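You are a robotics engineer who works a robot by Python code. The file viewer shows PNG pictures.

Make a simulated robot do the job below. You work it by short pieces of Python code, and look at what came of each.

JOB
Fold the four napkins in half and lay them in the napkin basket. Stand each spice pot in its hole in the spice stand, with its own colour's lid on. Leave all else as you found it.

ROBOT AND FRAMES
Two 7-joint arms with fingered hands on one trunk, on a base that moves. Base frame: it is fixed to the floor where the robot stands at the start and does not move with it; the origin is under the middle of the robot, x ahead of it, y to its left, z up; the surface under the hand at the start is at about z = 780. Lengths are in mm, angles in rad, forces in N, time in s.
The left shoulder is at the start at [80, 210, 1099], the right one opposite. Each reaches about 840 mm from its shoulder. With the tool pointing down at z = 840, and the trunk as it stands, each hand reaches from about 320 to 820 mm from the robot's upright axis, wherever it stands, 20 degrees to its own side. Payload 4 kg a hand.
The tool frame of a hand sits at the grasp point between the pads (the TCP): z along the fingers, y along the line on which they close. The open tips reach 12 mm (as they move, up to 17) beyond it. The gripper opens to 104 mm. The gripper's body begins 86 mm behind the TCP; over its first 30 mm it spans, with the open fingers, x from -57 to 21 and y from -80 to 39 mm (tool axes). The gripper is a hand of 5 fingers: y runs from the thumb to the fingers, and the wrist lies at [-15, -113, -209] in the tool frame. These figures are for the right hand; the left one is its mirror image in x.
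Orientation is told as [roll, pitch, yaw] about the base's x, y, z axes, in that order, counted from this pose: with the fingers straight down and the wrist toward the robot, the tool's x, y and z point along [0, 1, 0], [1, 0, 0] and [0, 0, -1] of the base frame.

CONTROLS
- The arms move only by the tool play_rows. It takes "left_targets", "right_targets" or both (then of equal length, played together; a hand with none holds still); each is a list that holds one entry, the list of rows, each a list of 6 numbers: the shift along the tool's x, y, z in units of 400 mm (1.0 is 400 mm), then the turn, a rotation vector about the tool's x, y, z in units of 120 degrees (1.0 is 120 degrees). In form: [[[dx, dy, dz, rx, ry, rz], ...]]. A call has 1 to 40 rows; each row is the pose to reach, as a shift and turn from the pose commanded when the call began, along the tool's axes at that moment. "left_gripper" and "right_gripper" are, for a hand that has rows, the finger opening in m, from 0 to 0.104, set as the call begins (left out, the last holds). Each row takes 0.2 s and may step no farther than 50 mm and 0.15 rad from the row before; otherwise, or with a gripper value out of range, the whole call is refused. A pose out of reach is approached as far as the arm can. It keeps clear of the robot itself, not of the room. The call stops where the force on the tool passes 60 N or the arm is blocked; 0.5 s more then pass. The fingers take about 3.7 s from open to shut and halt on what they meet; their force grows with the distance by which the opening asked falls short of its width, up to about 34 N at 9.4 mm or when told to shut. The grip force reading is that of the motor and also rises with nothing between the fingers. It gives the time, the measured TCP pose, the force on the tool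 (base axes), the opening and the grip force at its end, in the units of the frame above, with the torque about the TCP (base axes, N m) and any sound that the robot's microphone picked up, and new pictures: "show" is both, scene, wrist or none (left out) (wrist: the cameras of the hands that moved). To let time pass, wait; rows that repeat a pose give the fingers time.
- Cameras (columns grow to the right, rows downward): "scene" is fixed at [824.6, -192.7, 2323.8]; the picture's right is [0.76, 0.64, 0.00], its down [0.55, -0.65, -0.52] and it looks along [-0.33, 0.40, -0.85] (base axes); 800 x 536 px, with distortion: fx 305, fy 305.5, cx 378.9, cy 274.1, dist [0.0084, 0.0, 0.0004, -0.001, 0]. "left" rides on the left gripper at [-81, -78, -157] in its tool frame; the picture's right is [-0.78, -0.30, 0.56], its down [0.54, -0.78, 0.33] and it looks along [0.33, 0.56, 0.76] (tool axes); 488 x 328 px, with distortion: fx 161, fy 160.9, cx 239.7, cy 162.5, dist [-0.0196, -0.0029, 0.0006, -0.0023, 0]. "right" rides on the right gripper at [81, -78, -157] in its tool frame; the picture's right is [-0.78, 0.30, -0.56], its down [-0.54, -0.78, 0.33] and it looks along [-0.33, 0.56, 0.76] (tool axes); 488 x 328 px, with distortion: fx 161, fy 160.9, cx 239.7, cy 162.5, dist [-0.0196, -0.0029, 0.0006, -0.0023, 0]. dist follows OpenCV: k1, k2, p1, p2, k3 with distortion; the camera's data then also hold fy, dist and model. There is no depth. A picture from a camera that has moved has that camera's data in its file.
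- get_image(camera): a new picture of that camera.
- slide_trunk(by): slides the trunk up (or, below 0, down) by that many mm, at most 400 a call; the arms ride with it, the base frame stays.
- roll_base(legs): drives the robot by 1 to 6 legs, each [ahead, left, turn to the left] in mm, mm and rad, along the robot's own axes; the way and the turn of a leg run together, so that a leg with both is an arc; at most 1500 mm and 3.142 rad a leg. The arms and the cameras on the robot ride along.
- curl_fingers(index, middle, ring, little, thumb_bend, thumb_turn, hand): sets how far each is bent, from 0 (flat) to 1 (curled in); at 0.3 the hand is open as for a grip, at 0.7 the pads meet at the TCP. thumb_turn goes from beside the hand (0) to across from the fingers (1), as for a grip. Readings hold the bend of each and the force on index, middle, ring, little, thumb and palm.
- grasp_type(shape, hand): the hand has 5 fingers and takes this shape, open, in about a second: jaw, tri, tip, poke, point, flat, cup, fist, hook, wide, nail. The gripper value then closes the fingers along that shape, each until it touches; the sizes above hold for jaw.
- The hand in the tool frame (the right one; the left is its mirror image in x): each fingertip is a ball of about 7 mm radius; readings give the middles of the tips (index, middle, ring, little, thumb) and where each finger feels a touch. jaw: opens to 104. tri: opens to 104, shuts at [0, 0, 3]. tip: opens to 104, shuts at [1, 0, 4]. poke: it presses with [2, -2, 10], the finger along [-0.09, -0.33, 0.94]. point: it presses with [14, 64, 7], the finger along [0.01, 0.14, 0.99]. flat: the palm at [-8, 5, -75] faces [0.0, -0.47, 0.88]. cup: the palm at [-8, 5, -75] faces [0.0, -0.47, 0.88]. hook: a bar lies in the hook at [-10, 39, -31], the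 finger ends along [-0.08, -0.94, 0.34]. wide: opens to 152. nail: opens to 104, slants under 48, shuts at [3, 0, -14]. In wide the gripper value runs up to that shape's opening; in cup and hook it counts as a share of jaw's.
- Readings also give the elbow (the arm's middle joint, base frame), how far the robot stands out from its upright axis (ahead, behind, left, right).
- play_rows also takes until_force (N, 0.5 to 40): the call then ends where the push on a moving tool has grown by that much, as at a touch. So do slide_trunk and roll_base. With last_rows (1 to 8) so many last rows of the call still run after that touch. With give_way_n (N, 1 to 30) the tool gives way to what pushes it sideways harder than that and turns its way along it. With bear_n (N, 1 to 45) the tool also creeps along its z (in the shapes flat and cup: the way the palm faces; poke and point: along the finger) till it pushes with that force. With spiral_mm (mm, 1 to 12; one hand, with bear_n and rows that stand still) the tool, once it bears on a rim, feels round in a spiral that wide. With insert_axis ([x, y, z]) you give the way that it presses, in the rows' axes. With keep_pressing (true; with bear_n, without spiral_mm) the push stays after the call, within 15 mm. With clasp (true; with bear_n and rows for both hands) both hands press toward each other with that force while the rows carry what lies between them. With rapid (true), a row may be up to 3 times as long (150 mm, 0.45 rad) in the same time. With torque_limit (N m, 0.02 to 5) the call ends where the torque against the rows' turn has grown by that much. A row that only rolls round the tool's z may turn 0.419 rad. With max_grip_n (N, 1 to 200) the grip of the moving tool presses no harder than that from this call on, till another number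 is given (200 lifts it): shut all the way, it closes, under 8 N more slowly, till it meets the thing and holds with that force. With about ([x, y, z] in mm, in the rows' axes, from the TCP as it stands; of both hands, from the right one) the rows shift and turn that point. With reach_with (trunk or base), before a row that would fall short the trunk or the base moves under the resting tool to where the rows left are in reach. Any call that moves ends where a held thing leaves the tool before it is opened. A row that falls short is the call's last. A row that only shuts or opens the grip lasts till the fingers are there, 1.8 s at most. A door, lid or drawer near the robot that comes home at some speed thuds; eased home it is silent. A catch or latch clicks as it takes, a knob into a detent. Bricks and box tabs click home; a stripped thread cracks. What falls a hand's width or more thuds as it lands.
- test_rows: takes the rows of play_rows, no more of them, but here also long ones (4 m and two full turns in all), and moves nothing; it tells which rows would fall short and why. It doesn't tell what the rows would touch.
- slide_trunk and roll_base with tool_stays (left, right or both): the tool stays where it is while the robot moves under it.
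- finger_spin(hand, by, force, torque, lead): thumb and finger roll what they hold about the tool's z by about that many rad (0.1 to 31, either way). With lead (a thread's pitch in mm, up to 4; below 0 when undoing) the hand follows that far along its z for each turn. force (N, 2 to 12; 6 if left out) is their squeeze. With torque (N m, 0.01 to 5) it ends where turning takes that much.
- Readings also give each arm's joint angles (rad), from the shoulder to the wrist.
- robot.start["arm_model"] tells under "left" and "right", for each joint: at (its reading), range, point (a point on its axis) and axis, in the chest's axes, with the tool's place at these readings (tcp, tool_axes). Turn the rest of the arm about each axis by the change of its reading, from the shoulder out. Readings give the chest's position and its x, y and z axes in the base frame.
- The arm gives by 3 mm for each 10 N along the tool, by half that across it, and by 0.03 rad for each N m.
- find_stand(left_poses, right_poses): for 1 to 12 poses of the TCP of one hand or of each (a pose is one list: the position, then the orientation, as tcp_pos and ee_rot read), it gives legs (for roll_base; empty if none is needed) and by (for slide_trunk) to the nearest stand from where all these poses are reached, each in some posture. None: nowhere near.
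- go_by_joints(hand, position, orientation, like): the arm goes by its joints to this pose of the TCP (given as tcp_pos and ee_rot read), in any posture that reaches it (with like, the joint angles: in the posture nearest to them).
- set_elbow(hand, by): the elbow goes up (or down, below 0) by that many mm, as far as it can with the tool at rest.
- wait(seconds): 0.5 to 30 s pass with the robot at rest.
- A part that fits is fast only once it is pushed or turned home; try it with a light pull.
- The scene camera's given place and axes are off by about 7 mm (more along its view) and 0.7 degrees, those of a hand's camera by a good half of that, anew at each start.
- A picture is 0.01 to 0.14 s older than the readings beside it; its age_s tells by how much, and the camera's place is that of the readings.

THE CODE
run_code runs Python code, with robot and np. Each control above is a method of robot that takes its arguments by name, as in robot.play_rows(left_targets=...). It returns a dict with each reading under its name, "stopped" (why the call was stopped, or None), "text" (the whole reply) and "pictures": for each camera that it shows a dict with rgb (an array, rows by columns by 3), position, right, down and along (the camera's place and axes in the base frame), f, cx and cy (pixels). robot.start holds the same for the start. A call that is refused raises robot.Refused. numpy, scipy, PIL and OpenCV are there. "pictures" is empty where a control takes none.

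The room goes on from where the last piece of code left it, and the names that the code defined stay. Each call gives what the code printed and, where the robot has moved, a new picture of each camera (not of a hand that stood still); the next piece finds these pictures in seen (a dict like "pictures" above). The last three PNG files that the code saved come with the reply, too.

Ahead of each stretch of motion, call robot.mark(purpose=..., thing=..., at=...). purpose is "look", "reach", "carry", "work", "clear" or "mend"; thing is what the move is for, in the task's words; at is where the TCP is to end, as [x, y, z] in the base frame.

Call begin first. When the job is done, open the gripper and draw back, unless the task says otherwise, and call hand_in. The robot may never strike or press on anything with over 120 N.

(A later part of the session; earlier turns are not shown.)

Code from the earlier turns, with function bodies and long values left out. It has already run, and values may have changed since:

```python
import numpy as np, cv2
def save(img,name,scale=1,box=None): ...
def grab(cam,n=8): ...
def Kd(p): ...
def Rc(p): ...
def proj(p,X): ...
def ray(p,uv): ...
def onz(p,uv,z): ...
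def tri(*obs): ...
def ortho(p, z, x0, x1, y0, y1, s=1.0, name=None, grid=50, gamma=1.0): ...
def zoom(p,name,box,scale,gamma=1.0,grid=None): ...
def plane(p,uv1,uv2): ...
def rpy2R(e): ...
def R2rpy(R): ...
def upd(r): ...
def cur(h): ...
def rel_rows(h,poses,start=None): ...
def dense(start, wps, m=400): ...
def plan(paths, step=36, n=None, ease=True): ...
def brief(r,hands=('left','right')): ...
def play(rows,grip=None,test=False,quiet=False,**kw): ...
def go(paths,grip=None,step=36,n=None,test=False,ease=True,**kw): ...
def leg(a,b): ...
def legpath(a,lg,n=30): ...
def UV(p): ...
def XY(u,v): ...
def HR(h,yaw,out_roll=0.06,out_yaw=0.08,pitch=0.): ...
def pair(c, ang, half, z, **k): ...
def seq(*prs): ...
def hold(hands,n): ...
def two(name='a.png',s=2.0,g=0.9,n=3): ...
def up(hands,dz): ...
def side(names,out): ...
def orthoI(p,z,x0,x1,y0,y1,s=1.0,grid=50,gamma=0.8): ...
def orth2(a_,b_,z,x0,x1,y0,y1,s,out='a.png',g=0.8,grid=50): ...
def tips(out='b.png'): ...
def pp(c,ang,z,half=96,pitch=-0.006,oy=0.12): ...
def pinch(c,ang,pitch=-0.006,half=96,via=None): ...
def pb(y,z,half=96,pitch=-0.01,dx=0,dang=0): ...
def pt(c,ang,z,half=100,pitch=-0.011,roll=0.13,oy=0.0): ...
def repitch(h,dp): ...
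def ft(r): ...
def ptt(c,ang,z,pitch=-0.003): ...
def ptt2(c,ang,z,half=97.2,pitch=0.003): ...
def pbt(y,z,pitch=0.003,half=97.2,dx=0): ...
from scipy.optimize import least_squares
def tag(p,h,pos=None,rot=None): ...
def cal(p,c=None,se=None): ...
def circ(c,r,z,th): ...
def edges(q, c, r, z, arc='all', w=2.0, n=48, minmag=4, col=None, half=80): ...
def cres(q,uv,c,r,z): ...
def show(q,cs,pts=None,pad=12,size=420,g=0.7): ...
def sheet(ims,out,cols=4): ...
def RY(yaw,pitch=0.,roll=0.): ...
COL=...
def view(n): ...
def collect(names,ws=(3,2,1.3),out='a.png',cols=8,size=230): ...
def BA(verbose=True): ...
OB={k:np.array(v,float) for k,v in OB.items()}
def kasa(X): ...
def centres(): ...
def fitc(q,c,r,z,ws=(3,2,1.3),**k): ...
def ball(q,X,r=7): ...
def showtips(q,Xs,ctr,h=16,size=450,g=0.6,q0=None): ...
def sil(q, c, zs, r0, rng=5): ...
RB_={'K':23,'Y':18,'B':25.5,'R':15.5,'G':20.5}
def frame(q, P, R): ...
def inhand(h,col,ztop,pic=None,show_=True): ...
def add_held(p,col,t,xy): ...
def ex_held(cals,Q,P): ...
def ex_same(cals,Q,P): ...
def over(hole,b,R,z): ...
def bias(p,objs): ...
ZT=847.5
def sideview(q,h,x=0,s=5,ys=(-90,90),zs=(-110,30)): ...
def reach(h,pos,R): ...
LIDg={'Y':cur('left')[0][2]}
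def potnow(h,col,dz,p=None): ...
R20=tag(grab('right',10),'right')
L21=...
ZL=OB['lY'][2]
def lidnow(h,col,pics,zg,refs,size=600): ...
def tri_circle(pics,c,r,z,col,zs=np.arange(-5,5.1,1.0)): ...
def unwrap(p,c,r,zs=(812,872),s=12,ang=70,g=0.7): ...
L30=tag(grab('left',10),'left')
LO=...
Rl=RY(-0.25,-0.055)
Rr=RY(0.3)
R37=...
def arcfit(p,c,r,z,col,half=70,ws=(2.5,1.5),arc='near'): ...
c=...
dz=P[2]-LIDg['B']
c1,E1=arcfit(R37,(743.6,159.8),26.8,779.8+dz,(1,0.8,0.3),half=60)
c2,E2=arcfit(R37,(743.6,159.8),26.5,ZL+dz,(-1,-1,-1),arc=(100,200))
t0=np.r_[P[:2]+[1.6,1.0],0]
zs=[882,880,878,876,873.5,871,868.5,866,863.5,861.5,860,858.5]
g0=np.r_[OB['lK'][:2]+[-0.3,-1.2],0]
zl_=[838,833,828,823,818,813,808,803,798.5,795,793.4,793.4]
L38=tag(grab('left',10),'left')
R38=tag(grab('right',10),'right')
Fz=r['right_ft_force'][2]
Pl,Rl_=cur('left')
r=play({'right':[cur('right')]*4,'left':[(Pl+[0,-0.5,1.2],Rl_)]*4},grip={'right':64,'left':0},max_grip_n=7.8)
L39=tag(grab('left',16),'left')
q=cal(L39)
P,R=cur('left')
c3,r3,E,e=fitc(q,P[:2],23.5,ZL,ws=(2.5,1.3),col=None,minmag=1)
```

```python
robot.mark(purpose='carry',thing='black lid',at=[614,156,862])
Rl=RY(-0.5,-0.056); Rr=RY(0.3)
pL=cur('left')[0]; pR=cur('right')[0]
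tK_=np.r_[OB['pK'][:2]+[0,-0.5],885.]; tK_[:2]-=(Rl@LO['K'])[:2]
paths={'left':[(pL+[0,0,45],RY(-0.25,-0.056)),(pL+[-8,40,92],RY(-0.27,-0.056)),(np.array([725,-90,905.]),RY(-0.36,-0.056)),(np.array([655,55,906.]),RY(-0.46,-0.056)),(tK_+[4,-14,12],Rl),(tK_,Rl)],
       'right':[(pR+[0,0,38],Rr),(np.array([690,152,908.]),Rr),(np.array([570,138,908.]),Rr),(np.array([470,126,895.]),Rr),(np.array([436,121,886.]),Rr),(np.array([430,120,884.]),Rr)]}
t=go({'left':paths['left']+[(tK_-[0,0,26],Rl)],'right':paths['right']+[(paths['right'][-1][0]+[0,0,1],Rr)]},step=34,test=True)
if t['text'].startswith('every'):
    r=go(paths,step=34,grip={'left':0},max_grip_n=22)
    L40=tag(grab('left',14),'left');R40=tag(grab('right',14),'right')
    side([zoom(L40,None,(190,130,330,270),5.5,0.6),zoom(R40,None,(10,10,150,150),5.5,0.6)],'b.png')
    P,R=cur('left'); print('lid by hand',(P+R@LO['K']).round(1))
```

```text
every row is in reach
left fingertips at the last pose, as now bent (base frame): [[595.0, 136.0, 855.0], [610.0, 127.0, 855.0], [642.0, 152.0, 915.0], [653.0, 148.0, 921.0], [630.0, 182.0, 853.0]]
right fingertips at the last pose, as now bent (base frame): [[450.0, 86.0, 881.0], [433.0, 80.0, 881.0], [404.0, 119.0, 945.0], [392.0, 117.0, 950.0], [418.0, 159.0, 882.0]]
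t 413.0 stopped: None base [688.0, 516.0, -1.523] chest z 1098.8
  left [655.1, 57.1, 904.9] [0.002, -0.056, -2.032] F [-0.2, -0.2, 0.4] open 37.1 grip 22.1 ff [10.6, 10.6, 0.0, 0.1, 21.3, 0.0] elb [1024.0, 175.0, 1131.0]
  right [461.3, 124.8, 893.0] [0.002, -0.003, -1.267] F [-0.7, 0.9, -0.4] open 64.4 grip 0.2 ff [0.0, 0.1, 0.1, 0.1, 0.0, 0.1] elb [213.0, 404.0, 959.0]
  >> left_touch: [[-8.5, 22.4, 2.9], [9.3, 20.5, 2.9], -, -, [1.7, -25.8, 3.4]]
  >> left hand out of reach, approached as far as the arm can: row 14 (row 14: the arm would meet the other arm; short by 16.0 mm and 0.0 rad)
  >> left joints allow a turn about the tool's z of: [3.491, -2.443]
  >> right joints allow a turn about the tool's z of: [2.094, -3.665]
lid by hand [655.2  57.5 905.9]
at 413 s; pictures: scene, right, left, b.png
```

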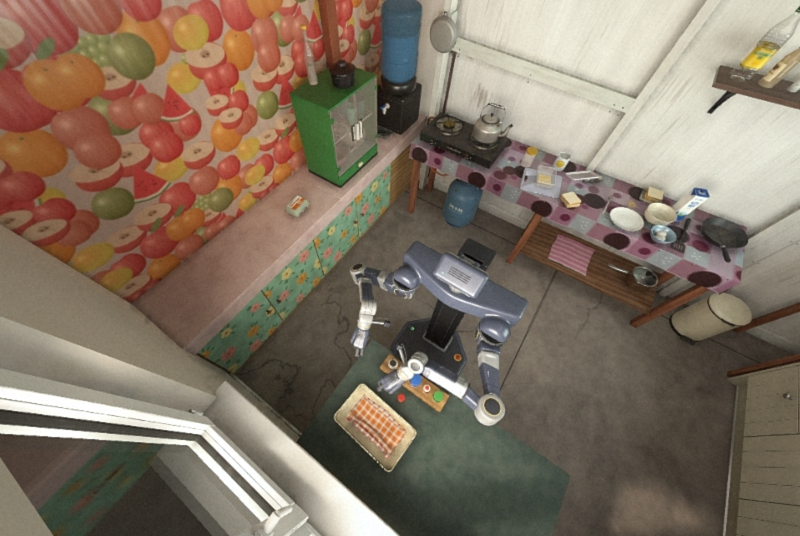

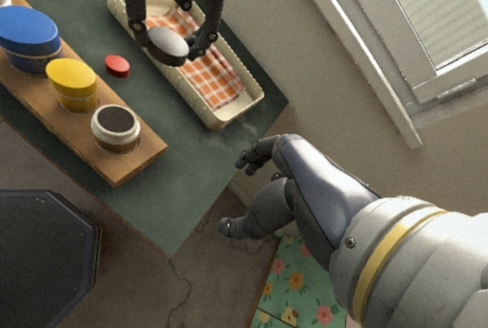

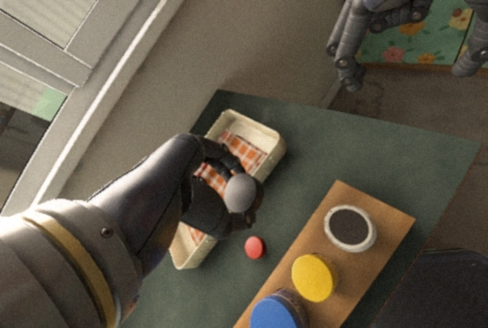

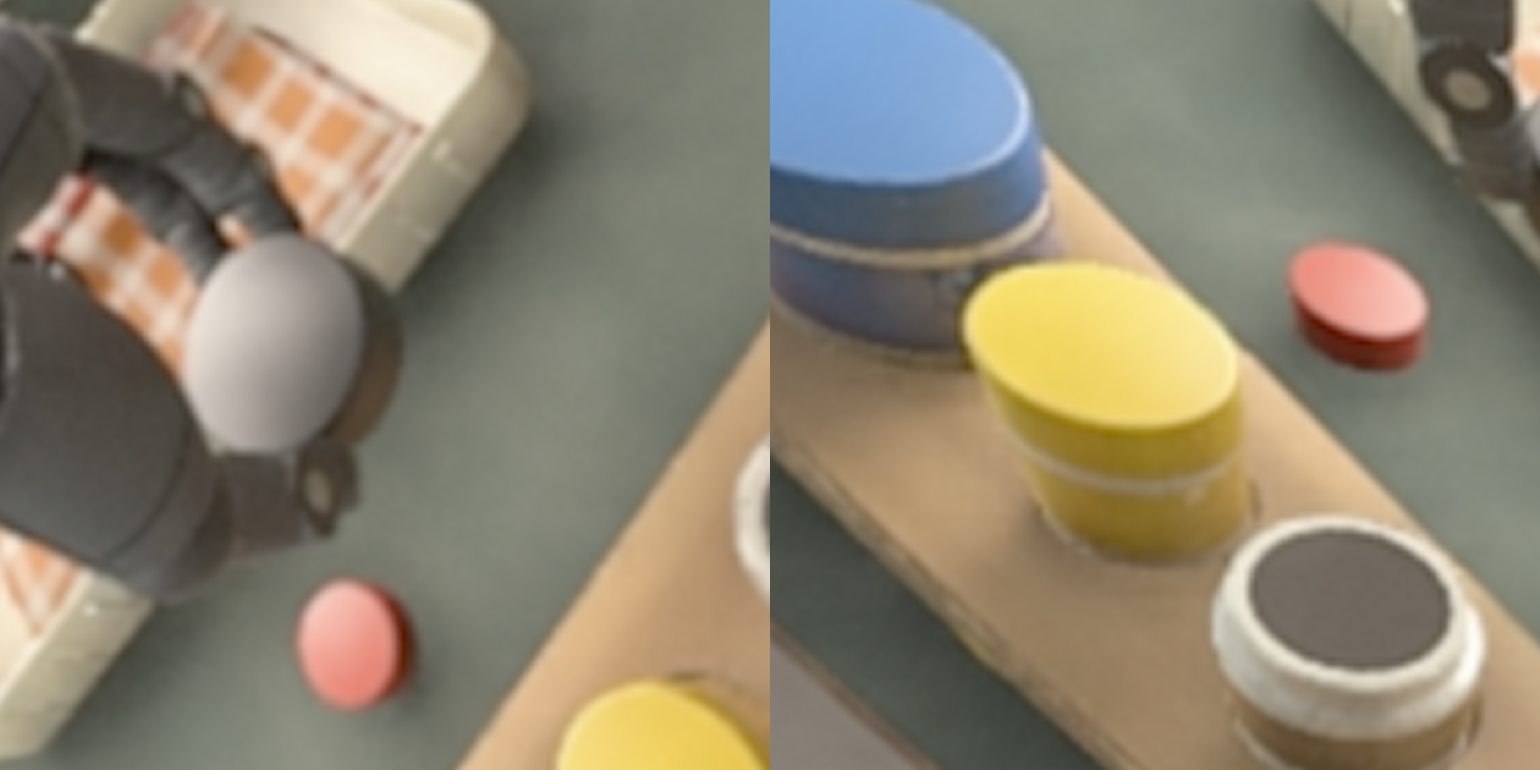

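```python
dK=bias(L40,['pK']); bias(R40,['pK']); bias(L40,['lR'])
P,R=cur('left'); z=ZL+P[2]-LIDg['K']; q=cal(L40); c3,r3,E,e=fitc(q,P[:2],23.5,z,ws=(2.5,1.3),col=(-1,-1,-1.3),minmag=2); print(c3,r3,e,R.T@(np.r_[c3,z]-P))
tK_=np.r_[OB['pK'][:2]+dK,885.]; tK_[:2]-=(Rl@LO['K'])[:2]
pR=cur('right')[0]
paths={'left':[(np.array([632,112,903.]),Rl),(tK_+[3,-8,9],Rl),(tK_,Rl)],'right':[(np.array([410,116,890.]),Rr),(np.array([396,113,886.]),Rr),(np.array([392,112,884.]),Rr)]}
t=go({'left':paths['left']+[(tK_-[0,0,26],Rl)],'right':paths['right']+[(paths['right'][-1][0]+[0,0,1],Rr)]},step=26,test=True)
if t['text'].startswith('every'):
    r=go(paths,step=26)
    L41=tag(grab('left',14),'left');R41=tag(grab('right',14),'right')
    side([zoom(L41,None,(190,130,330,270),5.5,0.6),zoom(R41,None,(10,10,150,150),5.5,0.6)],'b.png')
    P,R=cur('left'); print('lid by hand',(P+R@LO['K']).round(1))
```

```text
left pK [0.9 0.2] 0.5 48
right pK [-0.   0.4] 0.4 48
left lR [-0.5 -0.1] 0.0 48
[656.494  56.436] 23.756945592741637 0.34030764496946375 [ 1.546  0.028 -0.955]
every row is in reach
left fingertips at the last pose, as now bent (base frame): [[595.0, 137.0, 856.0], [611.0, 128.0, 856.0], [641.0, 150.0, 924.0], [652.0, 146.0, 928.0], [630.0, 182.0, 854.0]]
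right fingertips at the last pose, as now bent (base frame): [[413.0, 78.0, 881.0], [396.0, 73.0, 882.0], [367.0, 112.0, 942.0], [356.0, 110.0, 948.0], [381.0, 152.0, 882.0]]
t 415.5 stopped: None base [688.0, 516.0, -1.523] chest z 1099.4
  left [615.5, 156.0, 884.5] [0.002, -0.054, -2.072] F [-1.3, -0.4, 0.3] open 37.1 grip 21.3 ff [10.5, 10.6, 0.1, 0.0, 21.3, 0.0] elb [969.0, 155.0, 1123.0]
  right [392.8, 112.9, 884.4] [0.004, -0.003, -1.276] F [-1.1, 2.1, -1.6] open 64.4 grip 0.1 ff [0.0, 0.0, 0.1, 0.1, 0.1, 0.0] elb [217.0, 452.0, 954.0]
  >> left_touch: [[-8.2, 22.2, 3.0], [9.1, 21.2, 2.9], -, -, [2.0, -25.5, 1.6]]
  >> left joints allow a turn about the tool's z of: [4.014, -1.745]
  >> right joints allow a turn about the tool's z of: [2.269, -3.491]
lid by hand [615.6 156.4 885.5]
at 416 s; pictures: scene, right, left, b.png
```

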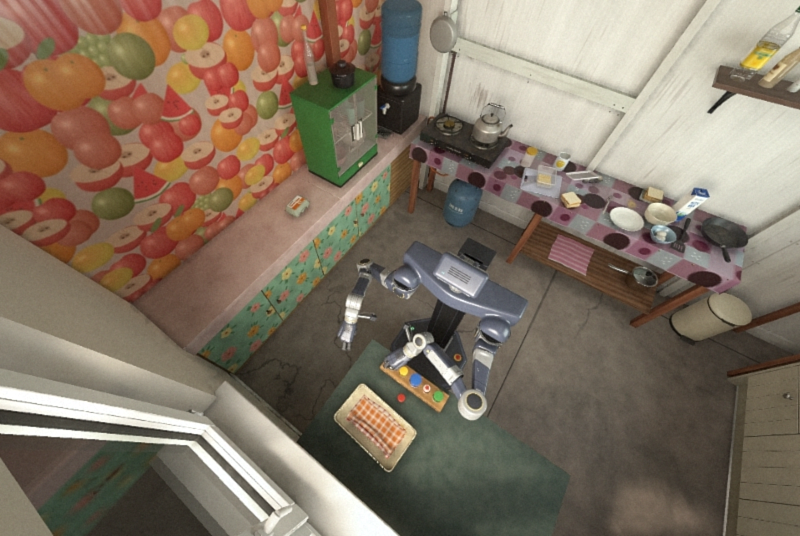

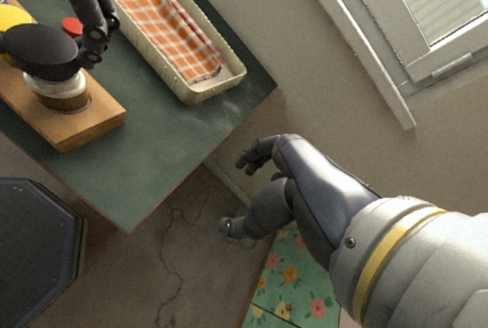

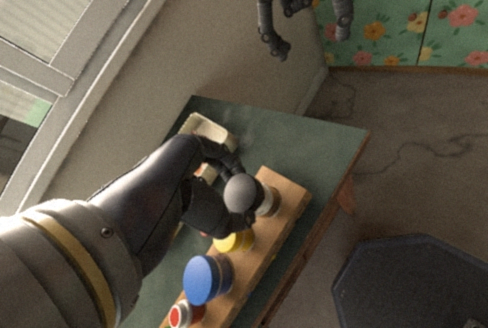

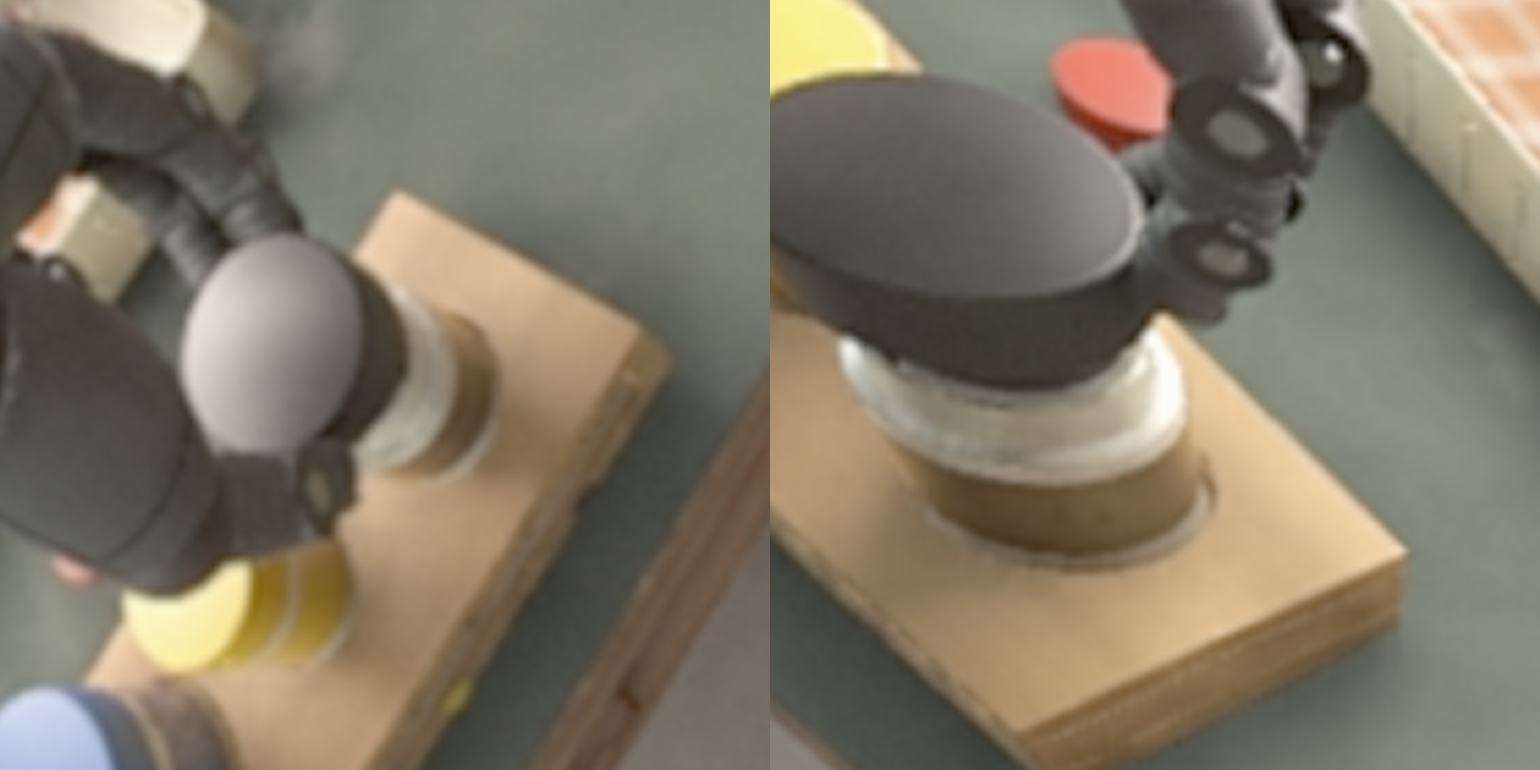

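```python
P,R=cur('left'); dz=P[2]-LIDg['K']; ims=[]
for p,col in ((L41,(-1,-1,-1.3)),(R41,None)):
    q=cal(p); c3,r3,E,e=fitc(q,P[:2]+[1,0],23.5,ZL+dz,ws=(2.5,1.3),col=col,minmag=2)
    cb,Eb=arcfit(p,c3,24.0,779.8+dz,(1,1,1),half=45)
    cp,Ep=arcfit(p,OB['pK'],23,842,(-1,-1,-1),half=55)
    print(p['hand'],'lid top',c3.round(1),round(r3,1),'lid bottom',cb.round(1),'band',cp.round(1))
    ims.append(show(q,[(c3,r3,ZL+dz),(cb,24,779.8+dz),(cp,23,842)],np.vstack([E,Eb,Ep]),pad=8,size=750))
for p in (L30,R40,L21): 
    cp,Ep=arcfit(p,OB['pK'],23,842,(-1,-1,-1),half=55); print('ref band',cp.round(1),'top',(OB['pK'][:2]+bias(p,['pK'])).round(1))
sheet(ims,'a.png')
```

```text
left lid top [616.8 155.2] 23.7 lid bottom [614.9 156.5] band [615.7 156.1]
right lid top [615.2 157. ] 23.0 lid bottom [613.  156.8] band [614.  156.6]
left pK [ 0.8 -0.6] 0.1 48
ref band [614.5 155.9] top [615.1 155.4]
right pK [-0.   0.4] 0.4 48
ref band [614.1 156.7] top [614.3 156.4]
left pK [-0.2 -0.6] 0.1 48
ref band [613.5 156.1] top [614.1 155.4]
at 416 s; pictures: a.png
```

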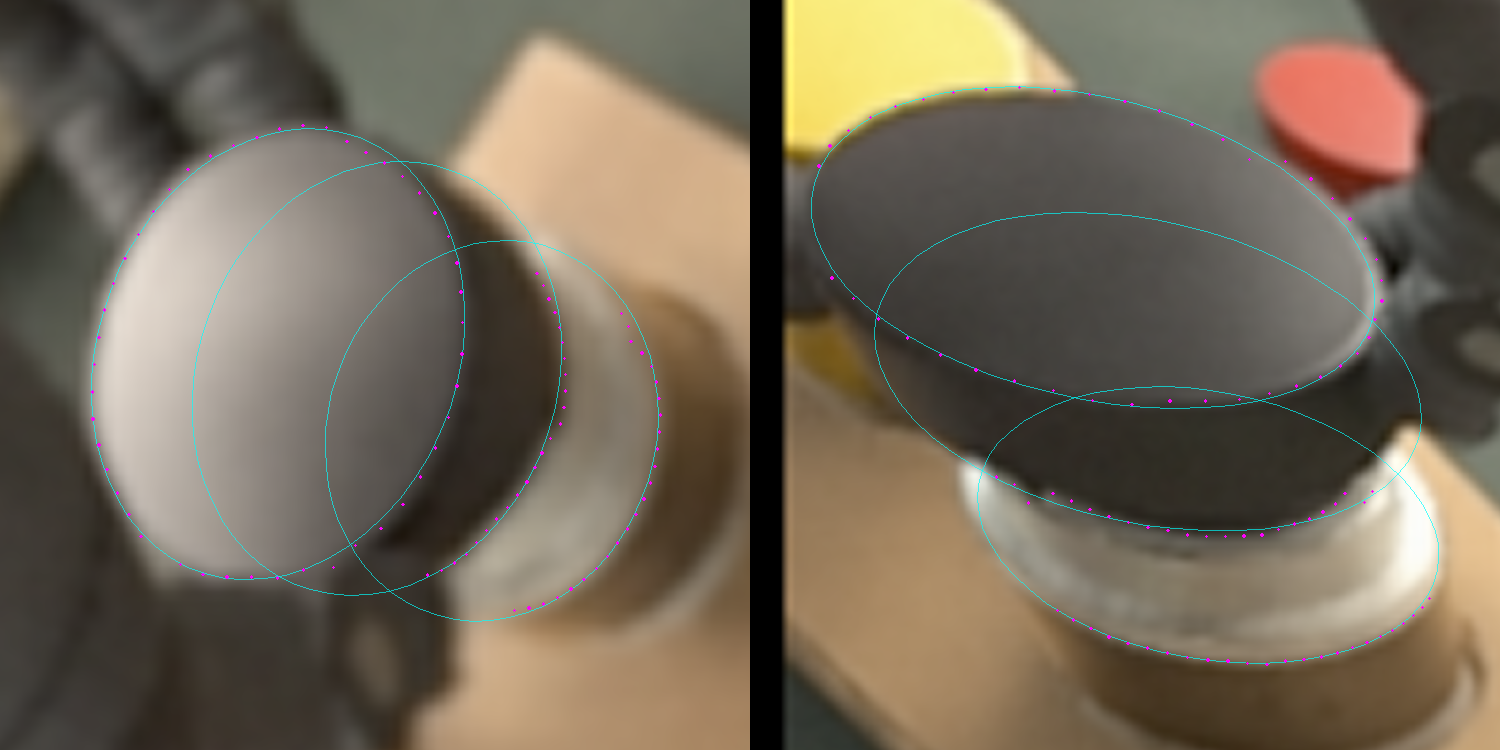

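```python
robot.mark(purpose='work',thing='black lid',at=[615,156,862])
P=cur('left')[0]; t0=np.r_[P[:2]+[-0.6,-0.1],0]
zs=[880,876.5,873,870,867,864.5,862.5,861,859.5]
r=play({'left':[(t0+[0,0,z],Rl) for z in zs]},until_force=7)
if cur('left')[0][2]<864:
    r=play(hold(['left'],3),bear_n=15)
L42=tag(grab('left',10),'left');R42=tag(grab('right',10),'right')
side([zoom(L42,None,(190,130,330,270),5.5,0.6),zoom(R42,None,(10,10,150,150),5.5,0.6)],'b.png')
```

```text
t 417.6 stopped: None base [688.0, 516.0, -1.523] chest z 1099.6
  left [614.4, 155.6, 861.6] [-0.002, -0.061, -2.072] F [-0.1, 1.7, 4.3] open 37.1 grip 21.3 ff [10.6, 10.7, 0.0, 0.1, 21.9, 0.1] elb [967.0, 153.0, 1110.0]
  >> left_touch: [[-8.3, 22.0, 3.5], [8.5, 20.9, 2.6], -, -, [1.1, -26.1, 2.6]]
  >> left joints allow a turn about the tool's z of: [4.014, -1.745]
t 418.4 stopped: None base [688.0, 516.1, -1.523] chest z 1099.7
  left [613.8, 155.5, 860.4] [-0.002, -0.063, -2.072] F [1.5, 2.0, 13.6] open 37.1 grip 21.2 ff [10.4, 11.3, 0.0, 0.0, 23.6, 0.0] elb [966.0, 153.0, 1109.0]
  >> left_mean force: [0.88, 1.85, 10.8]
  >> left_touch: [[-7.1, 21.0, 3.3], [8.6, 21.5, 2.6], -, -, [0.9, -26.3, 3.8]]
  >> right_mean force: [-0.34, 1.29, -1.33]
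  >> left joints allow a turn about the tool's z of: [0.873, -1.745]
at 418 s; pictures: scene, left, b.png
```

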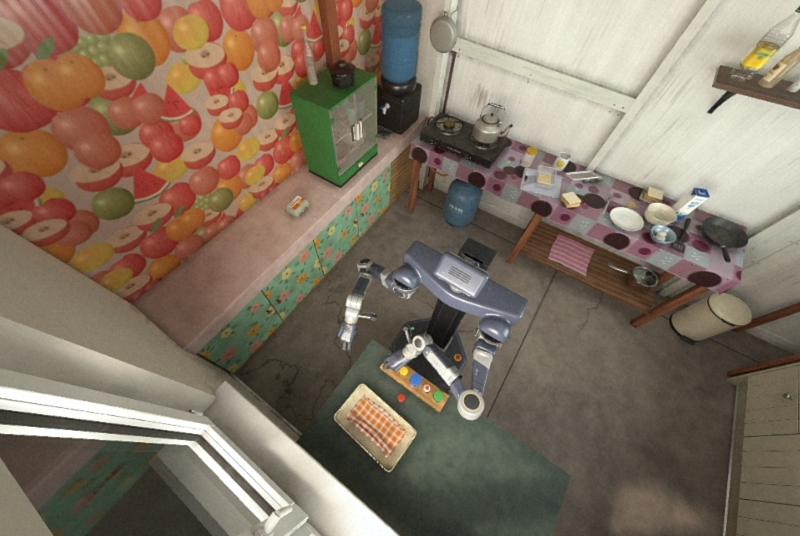

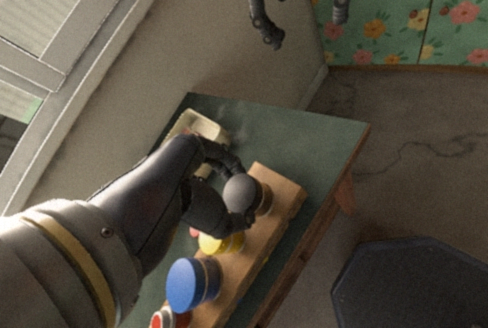

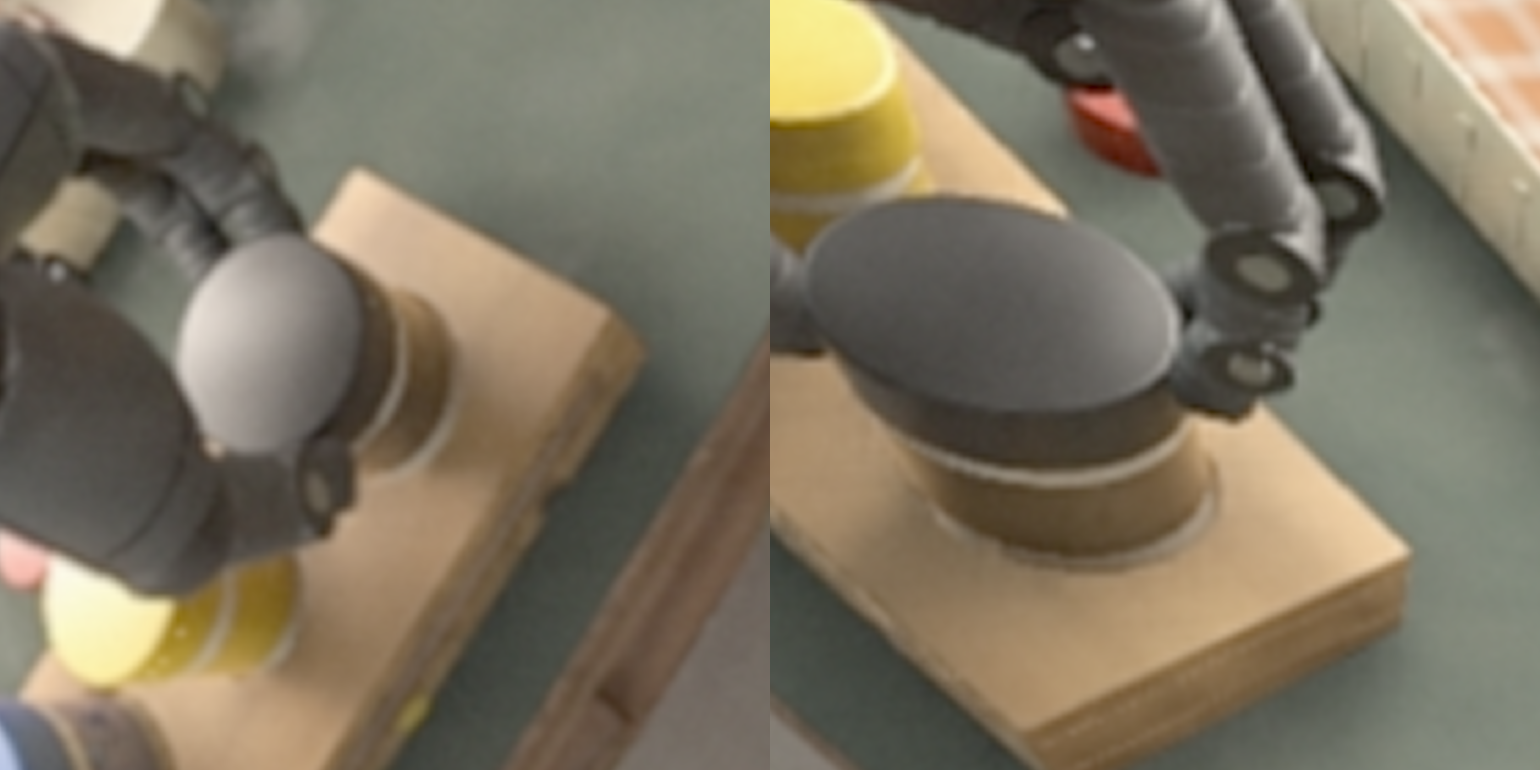

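```python
robot.mark(purpose='clear',thing='black lid',at=[620,150,896])
P,R=cur('left')
r=play({'left':[(P+[0,0,5],R)]*2},quiet=True)
r=play(hold(['left'],3),grip={'left':58},quiet=True)
P,R=cur('left')
r=go({'left':[(P+[0,0,20],R),(P+[4,-5,36],R)]},n=3,quiet=True)
robot.mark(purpose='reach',thing='red lid',at=[734,66,793])
Rl=RY(-0.65)
gl=np.r_[OB['lR'][:2]+[-0.1,-0.3],793.2]+0.3*Rl[:,1]
paths={'left':[(np.array([675,108,902.]),RY(-0.56,-0.03)),(gl+[-6,3,84],RY(-0.63)),(gl+[0,0,50],Rl),(gl+[0,0,22],Rl),(gl,Rl)]}
t=go(paths,step=26,test=True)
if t['text'].startswith('every'):
    r=go(paths,step=26,grip={'left':45})
    L43=tag(grab('left',10),'left')
    r=play(hold(['left'],3),grip={'left':0},max_grip_n=7.8)
    LIDg['R']=cur('left')[0][2]
    L44=tag(grab('left',12),'left')
    q=cal(L44); P,R=cur('left'); c3,r3,E,e=fitc(q,P[:2],16.5,ZL,ws=(2.5,1.3),col=COL['lR']); LO['R']=R.T@(np.r_[c3,ZL]-P); print(c3,r3,e,LO['R'])
    d=bias(L44,['pR'])
    sheet([show(q,[(c3,r3,ZL),(c3,r3,779.8)],E,size=600)],'a.png')
```

```text
every row is in reach
left fingertips at the last pose, as now bent (base frame): [[706.0, 43.0, 789.0], [719.0, 32.0, 789.0], [759.0, 56.0, 848.0], [768.0, 50.0, 855.0], [757.0, 95.0, 790.0]]
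t 424.3 stopped: None base [688.0, 516.0, -1.523] chest z 1099.2
  left [735.0, 65.9, 792.6] [0.0, 0.0, -2.217] F [-0.3, 0.4, 2.4] open 43.4 grip 0.0 ff [0.1, 0.1, 0.0, 0.0, 1.1, 0.0] elb [1100.0, 227.0, 1063.0]
  >> left_touch: [-, -, -, -, [-3.2, -34.3, 11.9]]
  >> left joints allow a turn about the tool's z of: [0.349, -2.443]
t 426.4 stopped: None base [688.0, 516.0, -1.523] chest z 1099.2
  left [735.2, 65.7, 792.5] [0.0, 0.0, -2.217] F [0.0, 0.2, 1.4] open 28.8 grip 7.0 ff [2.7, 2.6, 0.0, 0.0, 5.3, 0.0] elb [1100.0, 227.0, 1063.0]
  >> left_mean force: [-0.04, 0.22, 1.59]
  >> left_touch: [[-8.3, 16.4, 2.9], [6.6, 14.8, 3.7], -, -, [-0.5, -15.2, 2.6]]
  >> right_mean force: [-0.92, 1.09, 0.0]
  >> left joints allow a turn about the tool's z of: [0.349, -2.443]
[733.506  65.59 ] 16.394441687703647 0.11592877678717883 [-1.286  1.108 -2.959]
left pR [0. 0.] 0.0 0
at 426 s; pictures: scene, left, a.png
```

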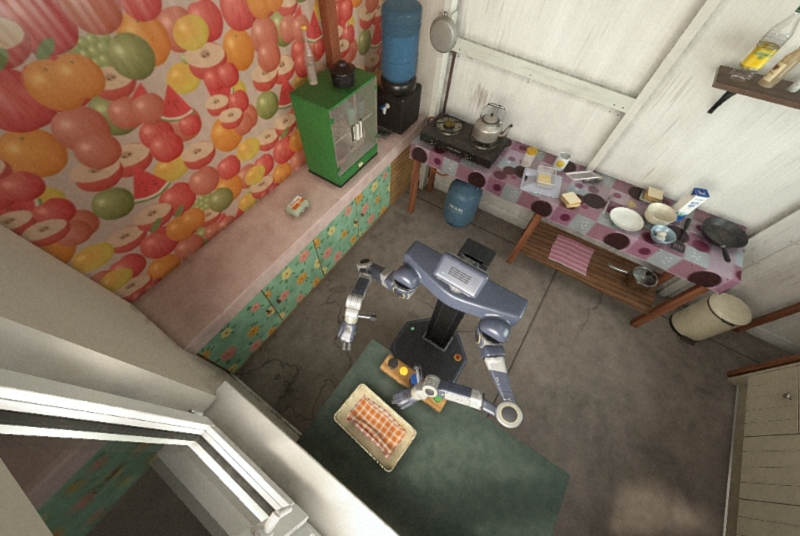

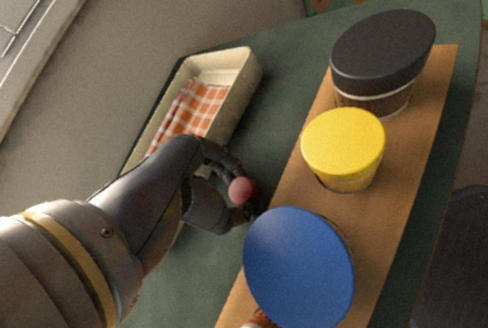

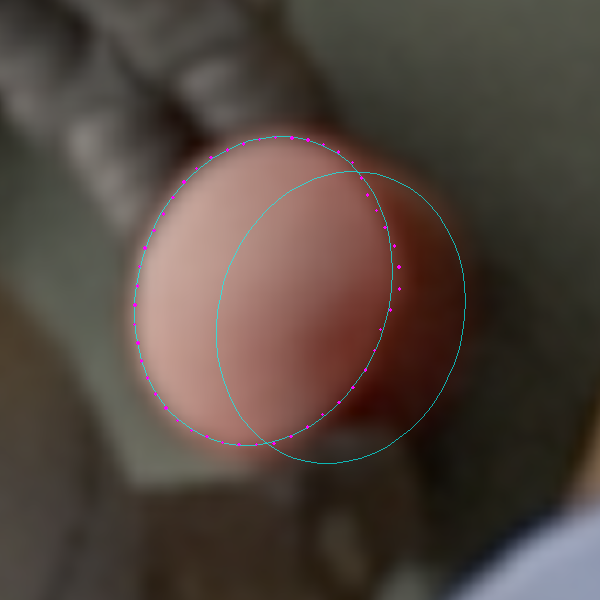

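```python
print(cur('left'))
print(OB, LO, LIDg)
```

```text
(array([735.2,  65.7, 792.5]), array([[ 0.798, -0.602,  0.   ],
       [-0.602, -0.798,  0.   ],
       [ 0.   ,  0.   , -1.   ]]))
{'hK': array([614.959, 154.984, 815.825,  24.382]), 'hY': array([678.359, 156.879, 815.789,  19.356]), 'hB': array([744.3  , 158.642, 815.83 ,  26.664]), 'hR': array([807.619, 160.768, 815.816,  16.771]), 'hG': array([866.078, 162.559, 815.816,  21.823]), 'lG': array([662.135,  57.7  , 795.454,  21.81 ]), 'lR': array([734.222,  65.779, 795.499,  16.693]), 'lB': array([514.476, 128.371, 795.434,  26.833]), 'lK': array([ 792.834, -261.105,  795.448,   23.709]), 'lY': array([881.161,  76.268, 795.459,  19.58 ]), 'sK': array([ 554.105, -259.045,  847.655,   15.98 ]), 'sB': array([ 686.125, -273.087,  847.57 ,   17.842]), 'sR': array([ 890.911, -246.421,  847.596,    8.787]), 'sY': array([518.914,  53.327, 847.529,  11.721]), 'sG': array([805.511,  72.313, 847.518,  14.236]), 'pY': array([677.7  , 156.3  , 859.1  ,  12.021]), 'pG': array([866.7  , 161.9  , 859.1  ,  14.536]), 'pR': array([806.7  , 161.7  , 859.1  ,   9.087]), 'pK': array([614.3 , 156.  , 859.1 ,  16.28]), 'pB': array([743.7  , 159.7  , 859.1  ,  18.142])} {'G': array([-1.014, -0.403, -2.559]), 'B': array([ 0.195, -0.444, -1.959]), 'K': array([-0.073, -0.314, -0.978]), 'R': array([-1.286,  1.108, -2.959])} {'Y': np.float64(793.0), 'G': np.float64(792.9), 'B': np.float64(793.5), 'K': np.float64(794.5), 'R': np.float64(792.5)}
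at 426 s; pictures: none, as the robot has not moved
```

```python
Rr=RY(-0.3); P0,R0=cur('left')
tg=OB['pR'][:2]-(Rr@LO['R'])[:2]
print(tg)
robot.mark(purpose='carry',thing='red lid',at=[float(tg[0]),float(tg[1]),860.])
path=[(np.array([P0[0],P0[1],840.]),R0),(np.array([P0[0]+12,P0[1]+16,888.]),RY(-0.55)),(np.array([tg[0]-14,tg[1]-22,899.]),RY(-0.34)),(np.array([tg[0],tg[1],884.]),Rr)]
r=go({'left':path},step=26,max_grip_n=22)
pl=tag(grab('left',8),'left')
lidnow('left','R',[pl],LIDg['R'],[['pR']])
```

```text
[808.256 162.379]
t 428.9 stopped: None base [688.0, 516.0, -1.523] chest z 1099.6
  left [808.3, 163.0, 884.2] [0.0, 0.005, -1.876] F [-0.5, -1.4, 0.5] open 24.9 grip 22.1 ff [9.7, 9.6, 0.1, 0.0, 18.7, 0.1] elb [1154.0, 292.0, 1131.0]
  >> left_touch: [[-7.9, 15.8, 2.7], [6.9, 15.1, 4.2], -, -, [0.5, -15.8, 1.7]]
  >> left joints allow a turn about the tool's z of: [4.189, -1.745]
left pR [1.  0.8] 2.3 31
   left lid top [806.8 162.2] r 16.2 e 0.14 minus bias [805.7 161.3] pot [806.7 161.7]
at 429 s; pictures: scene, left, a.png
```

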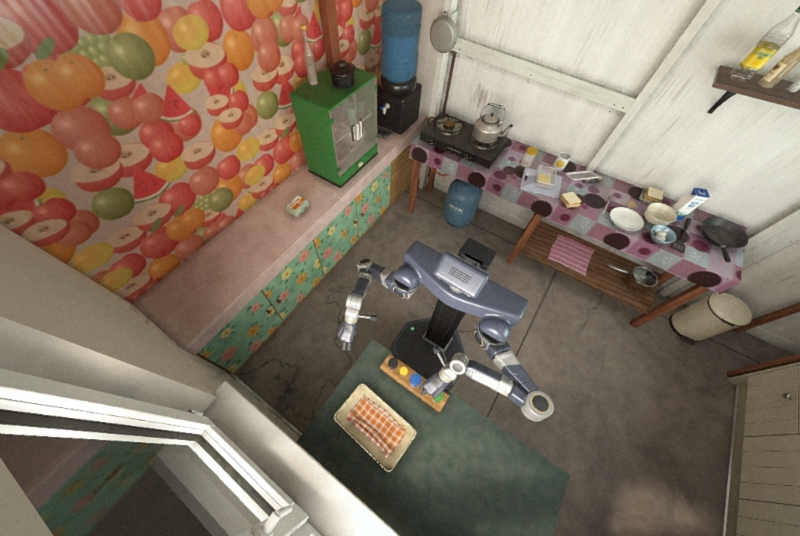

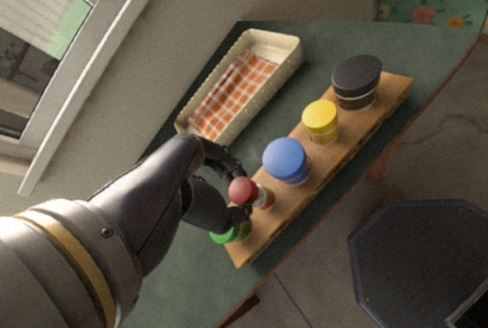

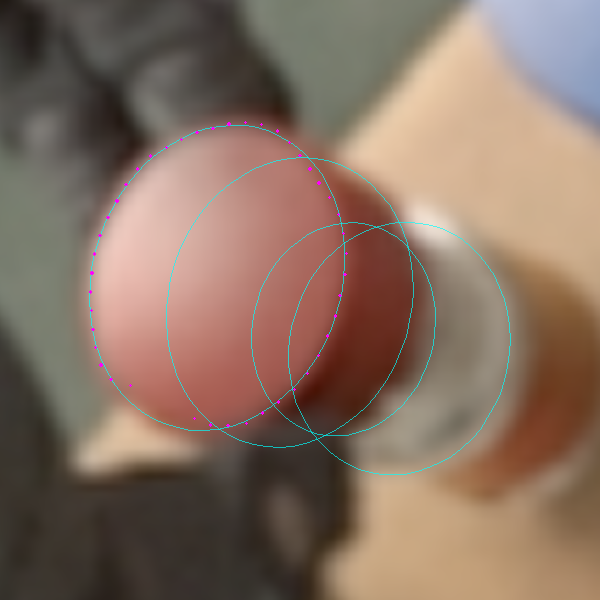

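```python
pl=tag(grab('left',16),'left'); q=cal(pl)
print(RB_, ZT, COL)
for k in 'BYK':
    c2,r2,E,e=fitc(q,OB['p'+k][:2],OB['l'+k][3],863.2,ws=(3,2,1.3),col=COL['l'+k],minmag=3); print(k,c2.round(1),(c2-OB['p'+k][:2]).round(1),round(r2,1),round(e,2))
c,E=arcfit(pl,OB['pR'],15.5,842,COL['lR']); print('band top',c.round(1),len(E))
P=cur('left')[0]; dz=P[2]-LIDg['R']
cl=(P+cur('left')[1]@LO['R'])[:2]; print('lid by LO',cl)
ims=[show(q,[(c,15.5,842),(c,15.5,845.6),(c,12.5,859)],E,pad=14,size=600),show(q,[(cl,16.7,ZL+dz),(cl,16.7,780.5+dz),(OB['pR'][:2],15.5,842)],None,pad=10,size=600)]
sheet(ims,'a.png')
zoom(pl,'b.png',(200,150,310,250),9,0.7)
```

```text
{'K': 23, 'Y': 18, 'B': 25.5, 'R': 15.5, 'G': 20.5} 847.5 {'h': (1, 0.8, 0.55), 'sK': (1, 1, 1), 'sB': (0.5, 0.6, 1), 'sR': (0.3, 1, 1), 'sY': (0.05, 0.35, 1), 'sG': (0.8, 0.7, 1), 'lG': (-0.35, -1, -0.3), 'lR': (-1, -0.2, -0.2), 'lB': (0.1, -0.4, -1), 'lK': (-1, -1, -1), 'lY': (-1, -0.85, 0), 'pY': (0.05, 0.35, 1), 'pG': (0.8, 0.7, 1), 'pR': (0.3, 1, 1), 'pK': (1, 1, 1), 'pB': (0.5, 0.6, 1), 'lG2': (0.55, -1, 0.55)}
B [744.5 159.9] [0.8 0.2] 26.5 0.21
Y [677.6 157.3] [-0.1  1. ] 19.2 0.1
K [617.  156.2] [2.7 0.2] 23.8 0.21
band top [808.9 163.2] 19
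lid by LO [806.736 162.315]
at 429 s; pictures: a.png, b.png
```

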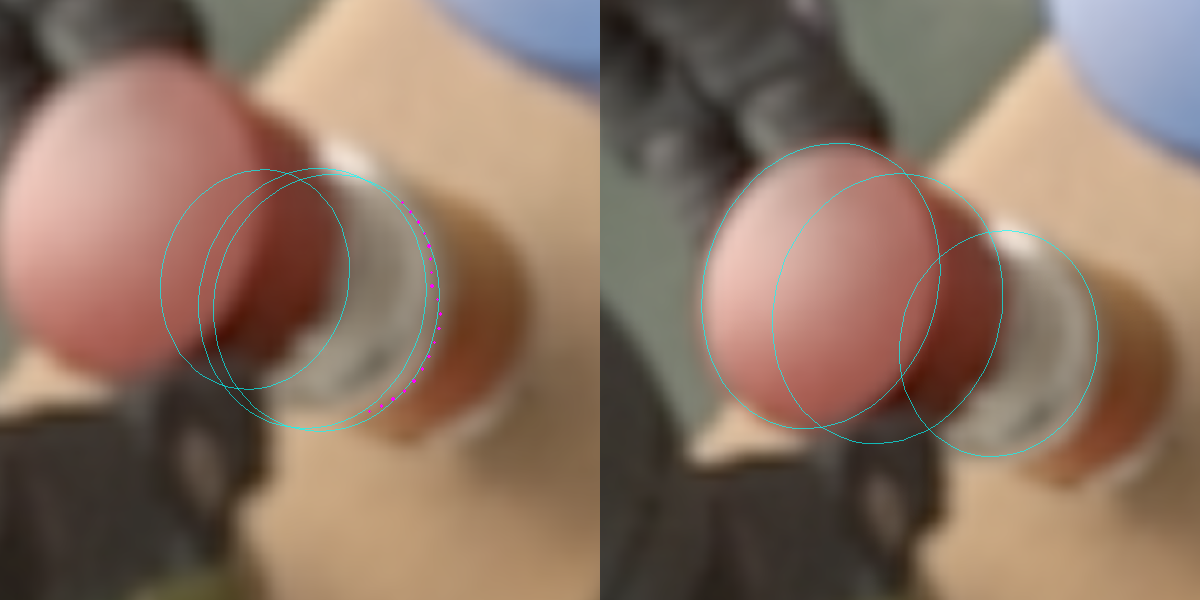

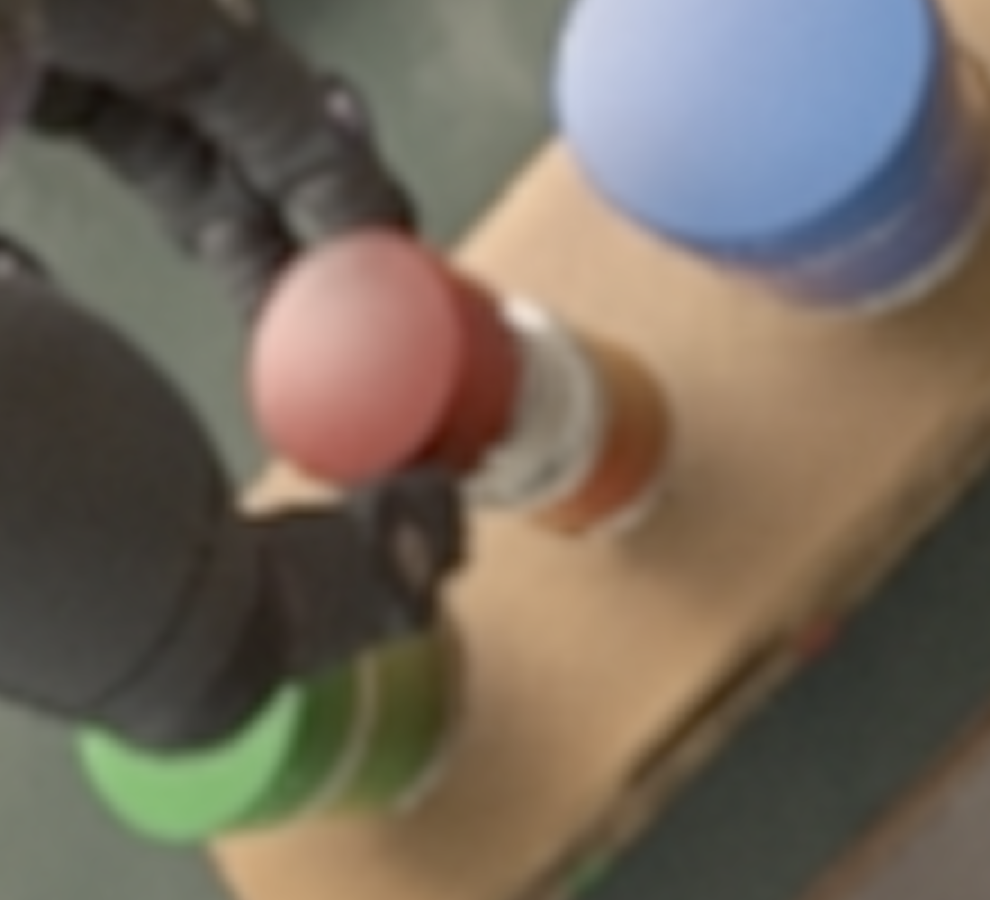

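```python
P,Rm=cur('left')
robot.mark(purpose='carry',thing='red lid',at=[808.8,162.7,860.])
zs=[880,876,873,870,867,864,861,858.5,857.5]
rows=[(np.array([808.8,162.7,z]),Rm) for z in zs]
r=play({'left':rows},until_force=6.5)
pl2=tag(grab('left',8),'left')
zoom(pl2,'b.png',(200,150,310,250),9,0.7)
```

```text
t 431.5 stopped: stopped in row 9 (left hand): the force on the tool changed by as much as was asked; the commanded pose now lies on the row's line, as far along as the tool got base [688.0, 516.0, -1.523] chest z 1099.6
  left [808.9, 161.7, 859.9] [-0.002, 0.002, -1.874] F [-0.7, 0.4, 2.9] open 24.8 grip 21.4 ff [11.0, 9.2, 0.0, 0.0, 20.2, 0.1] elb [1155.0, 290.0, 1111.0]
  >> left_touch: [[-9.0, 16.8, 4.2], [7.6, 15.2, 3.5], -, -, [-0.1, -15.0, 1.0]]
  >> left joints allow a turn about the tool's z of: [0.524, -1.571]
  >> stopped in row 9 (left hand): the force on the tool changed by as much as was asked; the commanded pose now lies on the row's line, as far along as the tool got
at 431 s; pictures: scene, left, b.png
```

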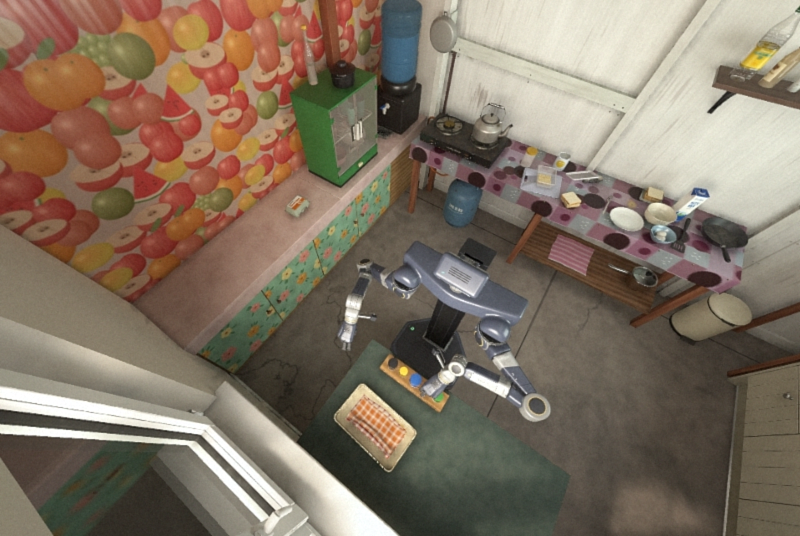

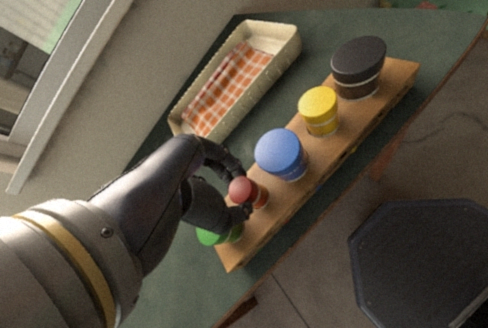

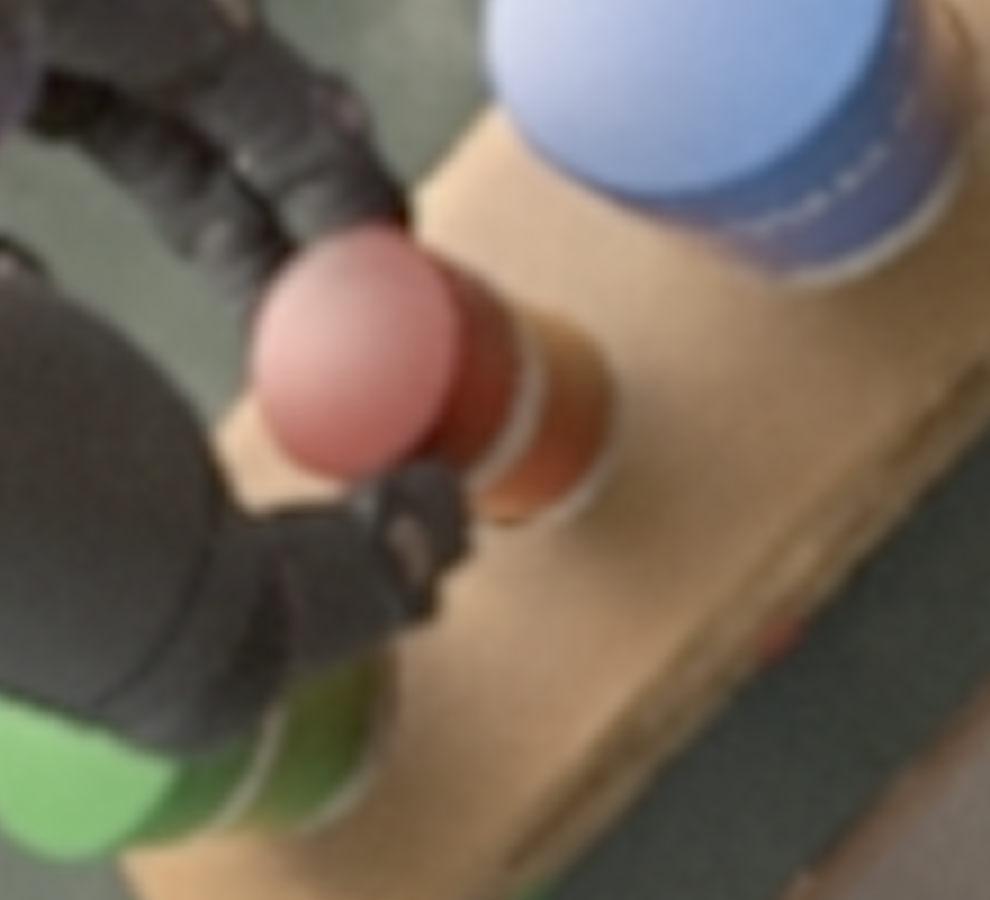

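```python
robot.mark(purpose='work',thing='red lid',at=[808.9,161.7,859.])
r=play(hold(['left'],3),bear_n=15)
print(r['text'][:900])
```

```text
t 432.3 stopped: None base [688.0, 516.0, -1.523] chest z 1099.7
  left [808.3, 161.3, 858.4] [0.0, -0.004, -1.876] F [1.2, 2.0, 14.4] open 25.1 grip 22.0 ff [12.0, 9.9, 0.0, 0.0, 22.6, 0.0] elb [1154.0, 289.0, 1109.0]
  >> left_mean force: [0.63, 0.83, 10.27]
  >> left_touch: [[-7.9, 16.7, 3.3], [6.7, 15.2, 3.2], -, -, [0.5, -17.0, 2.4]]
  >> right_mean force: [-0.28, 0.95, -0.14]
  >> left joints allow a turn about the tool's z of: [0.349, -1.571]
time_s: 432.3
left_tcp_pos: [808.3, 161.3, 858.4]
left_ee_rot: [0.0, -0.004, -1.876]
left_ft_force: [1.2, 2.0, 14.4]
left_mean force: [0.63, 0.83, 10.27]
left_wrist_torque: [-0.1, 0.18, 0.21]
left_opening: 25.1
left_gripper_force: 22.0
left_shape: tri
left_bend: [0.6, 0.62, 1.0, 1.0, 0.59, 1.0]
left_finger forces: [12.0, 9.9, 0.0, 0.0, 22.6, 0.0]
left_fingertips: [[-8.8, 19.5, 2.3], [9.3, 17.7, 3.0], [24.6, -4.4, -65.1], [36.8, -6.1, -70.3], [0.8, -19.7, 2.0]]
left_touch: [[-7.9, 16.7, 3.3], [6.7, 15.2, 3.2], -, -, [0.5, -17.0, 2.4]]
left_joint angles: [0.909, 1.587, -1.766, 2.375, 0.812, -1.185, 1.295]
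left_elbow: [1154.0, 289.0, 1109.0]
right_tcp_pos: [393.4, 113.1, 884.9]
right_ee_rot: [0.004, -0.003, -1.276]
right_ft_force: [-0.3, 1.0, -0.1]
right_mean force: [-0.28, 0.95, -0.14]
right_wrist_torque: [-0.17, -0.23, -0.13]
right_opening: 64.4
right_gripper_force: 0.0
right_shape: tri
r
at 432 s; pictures: scene
```

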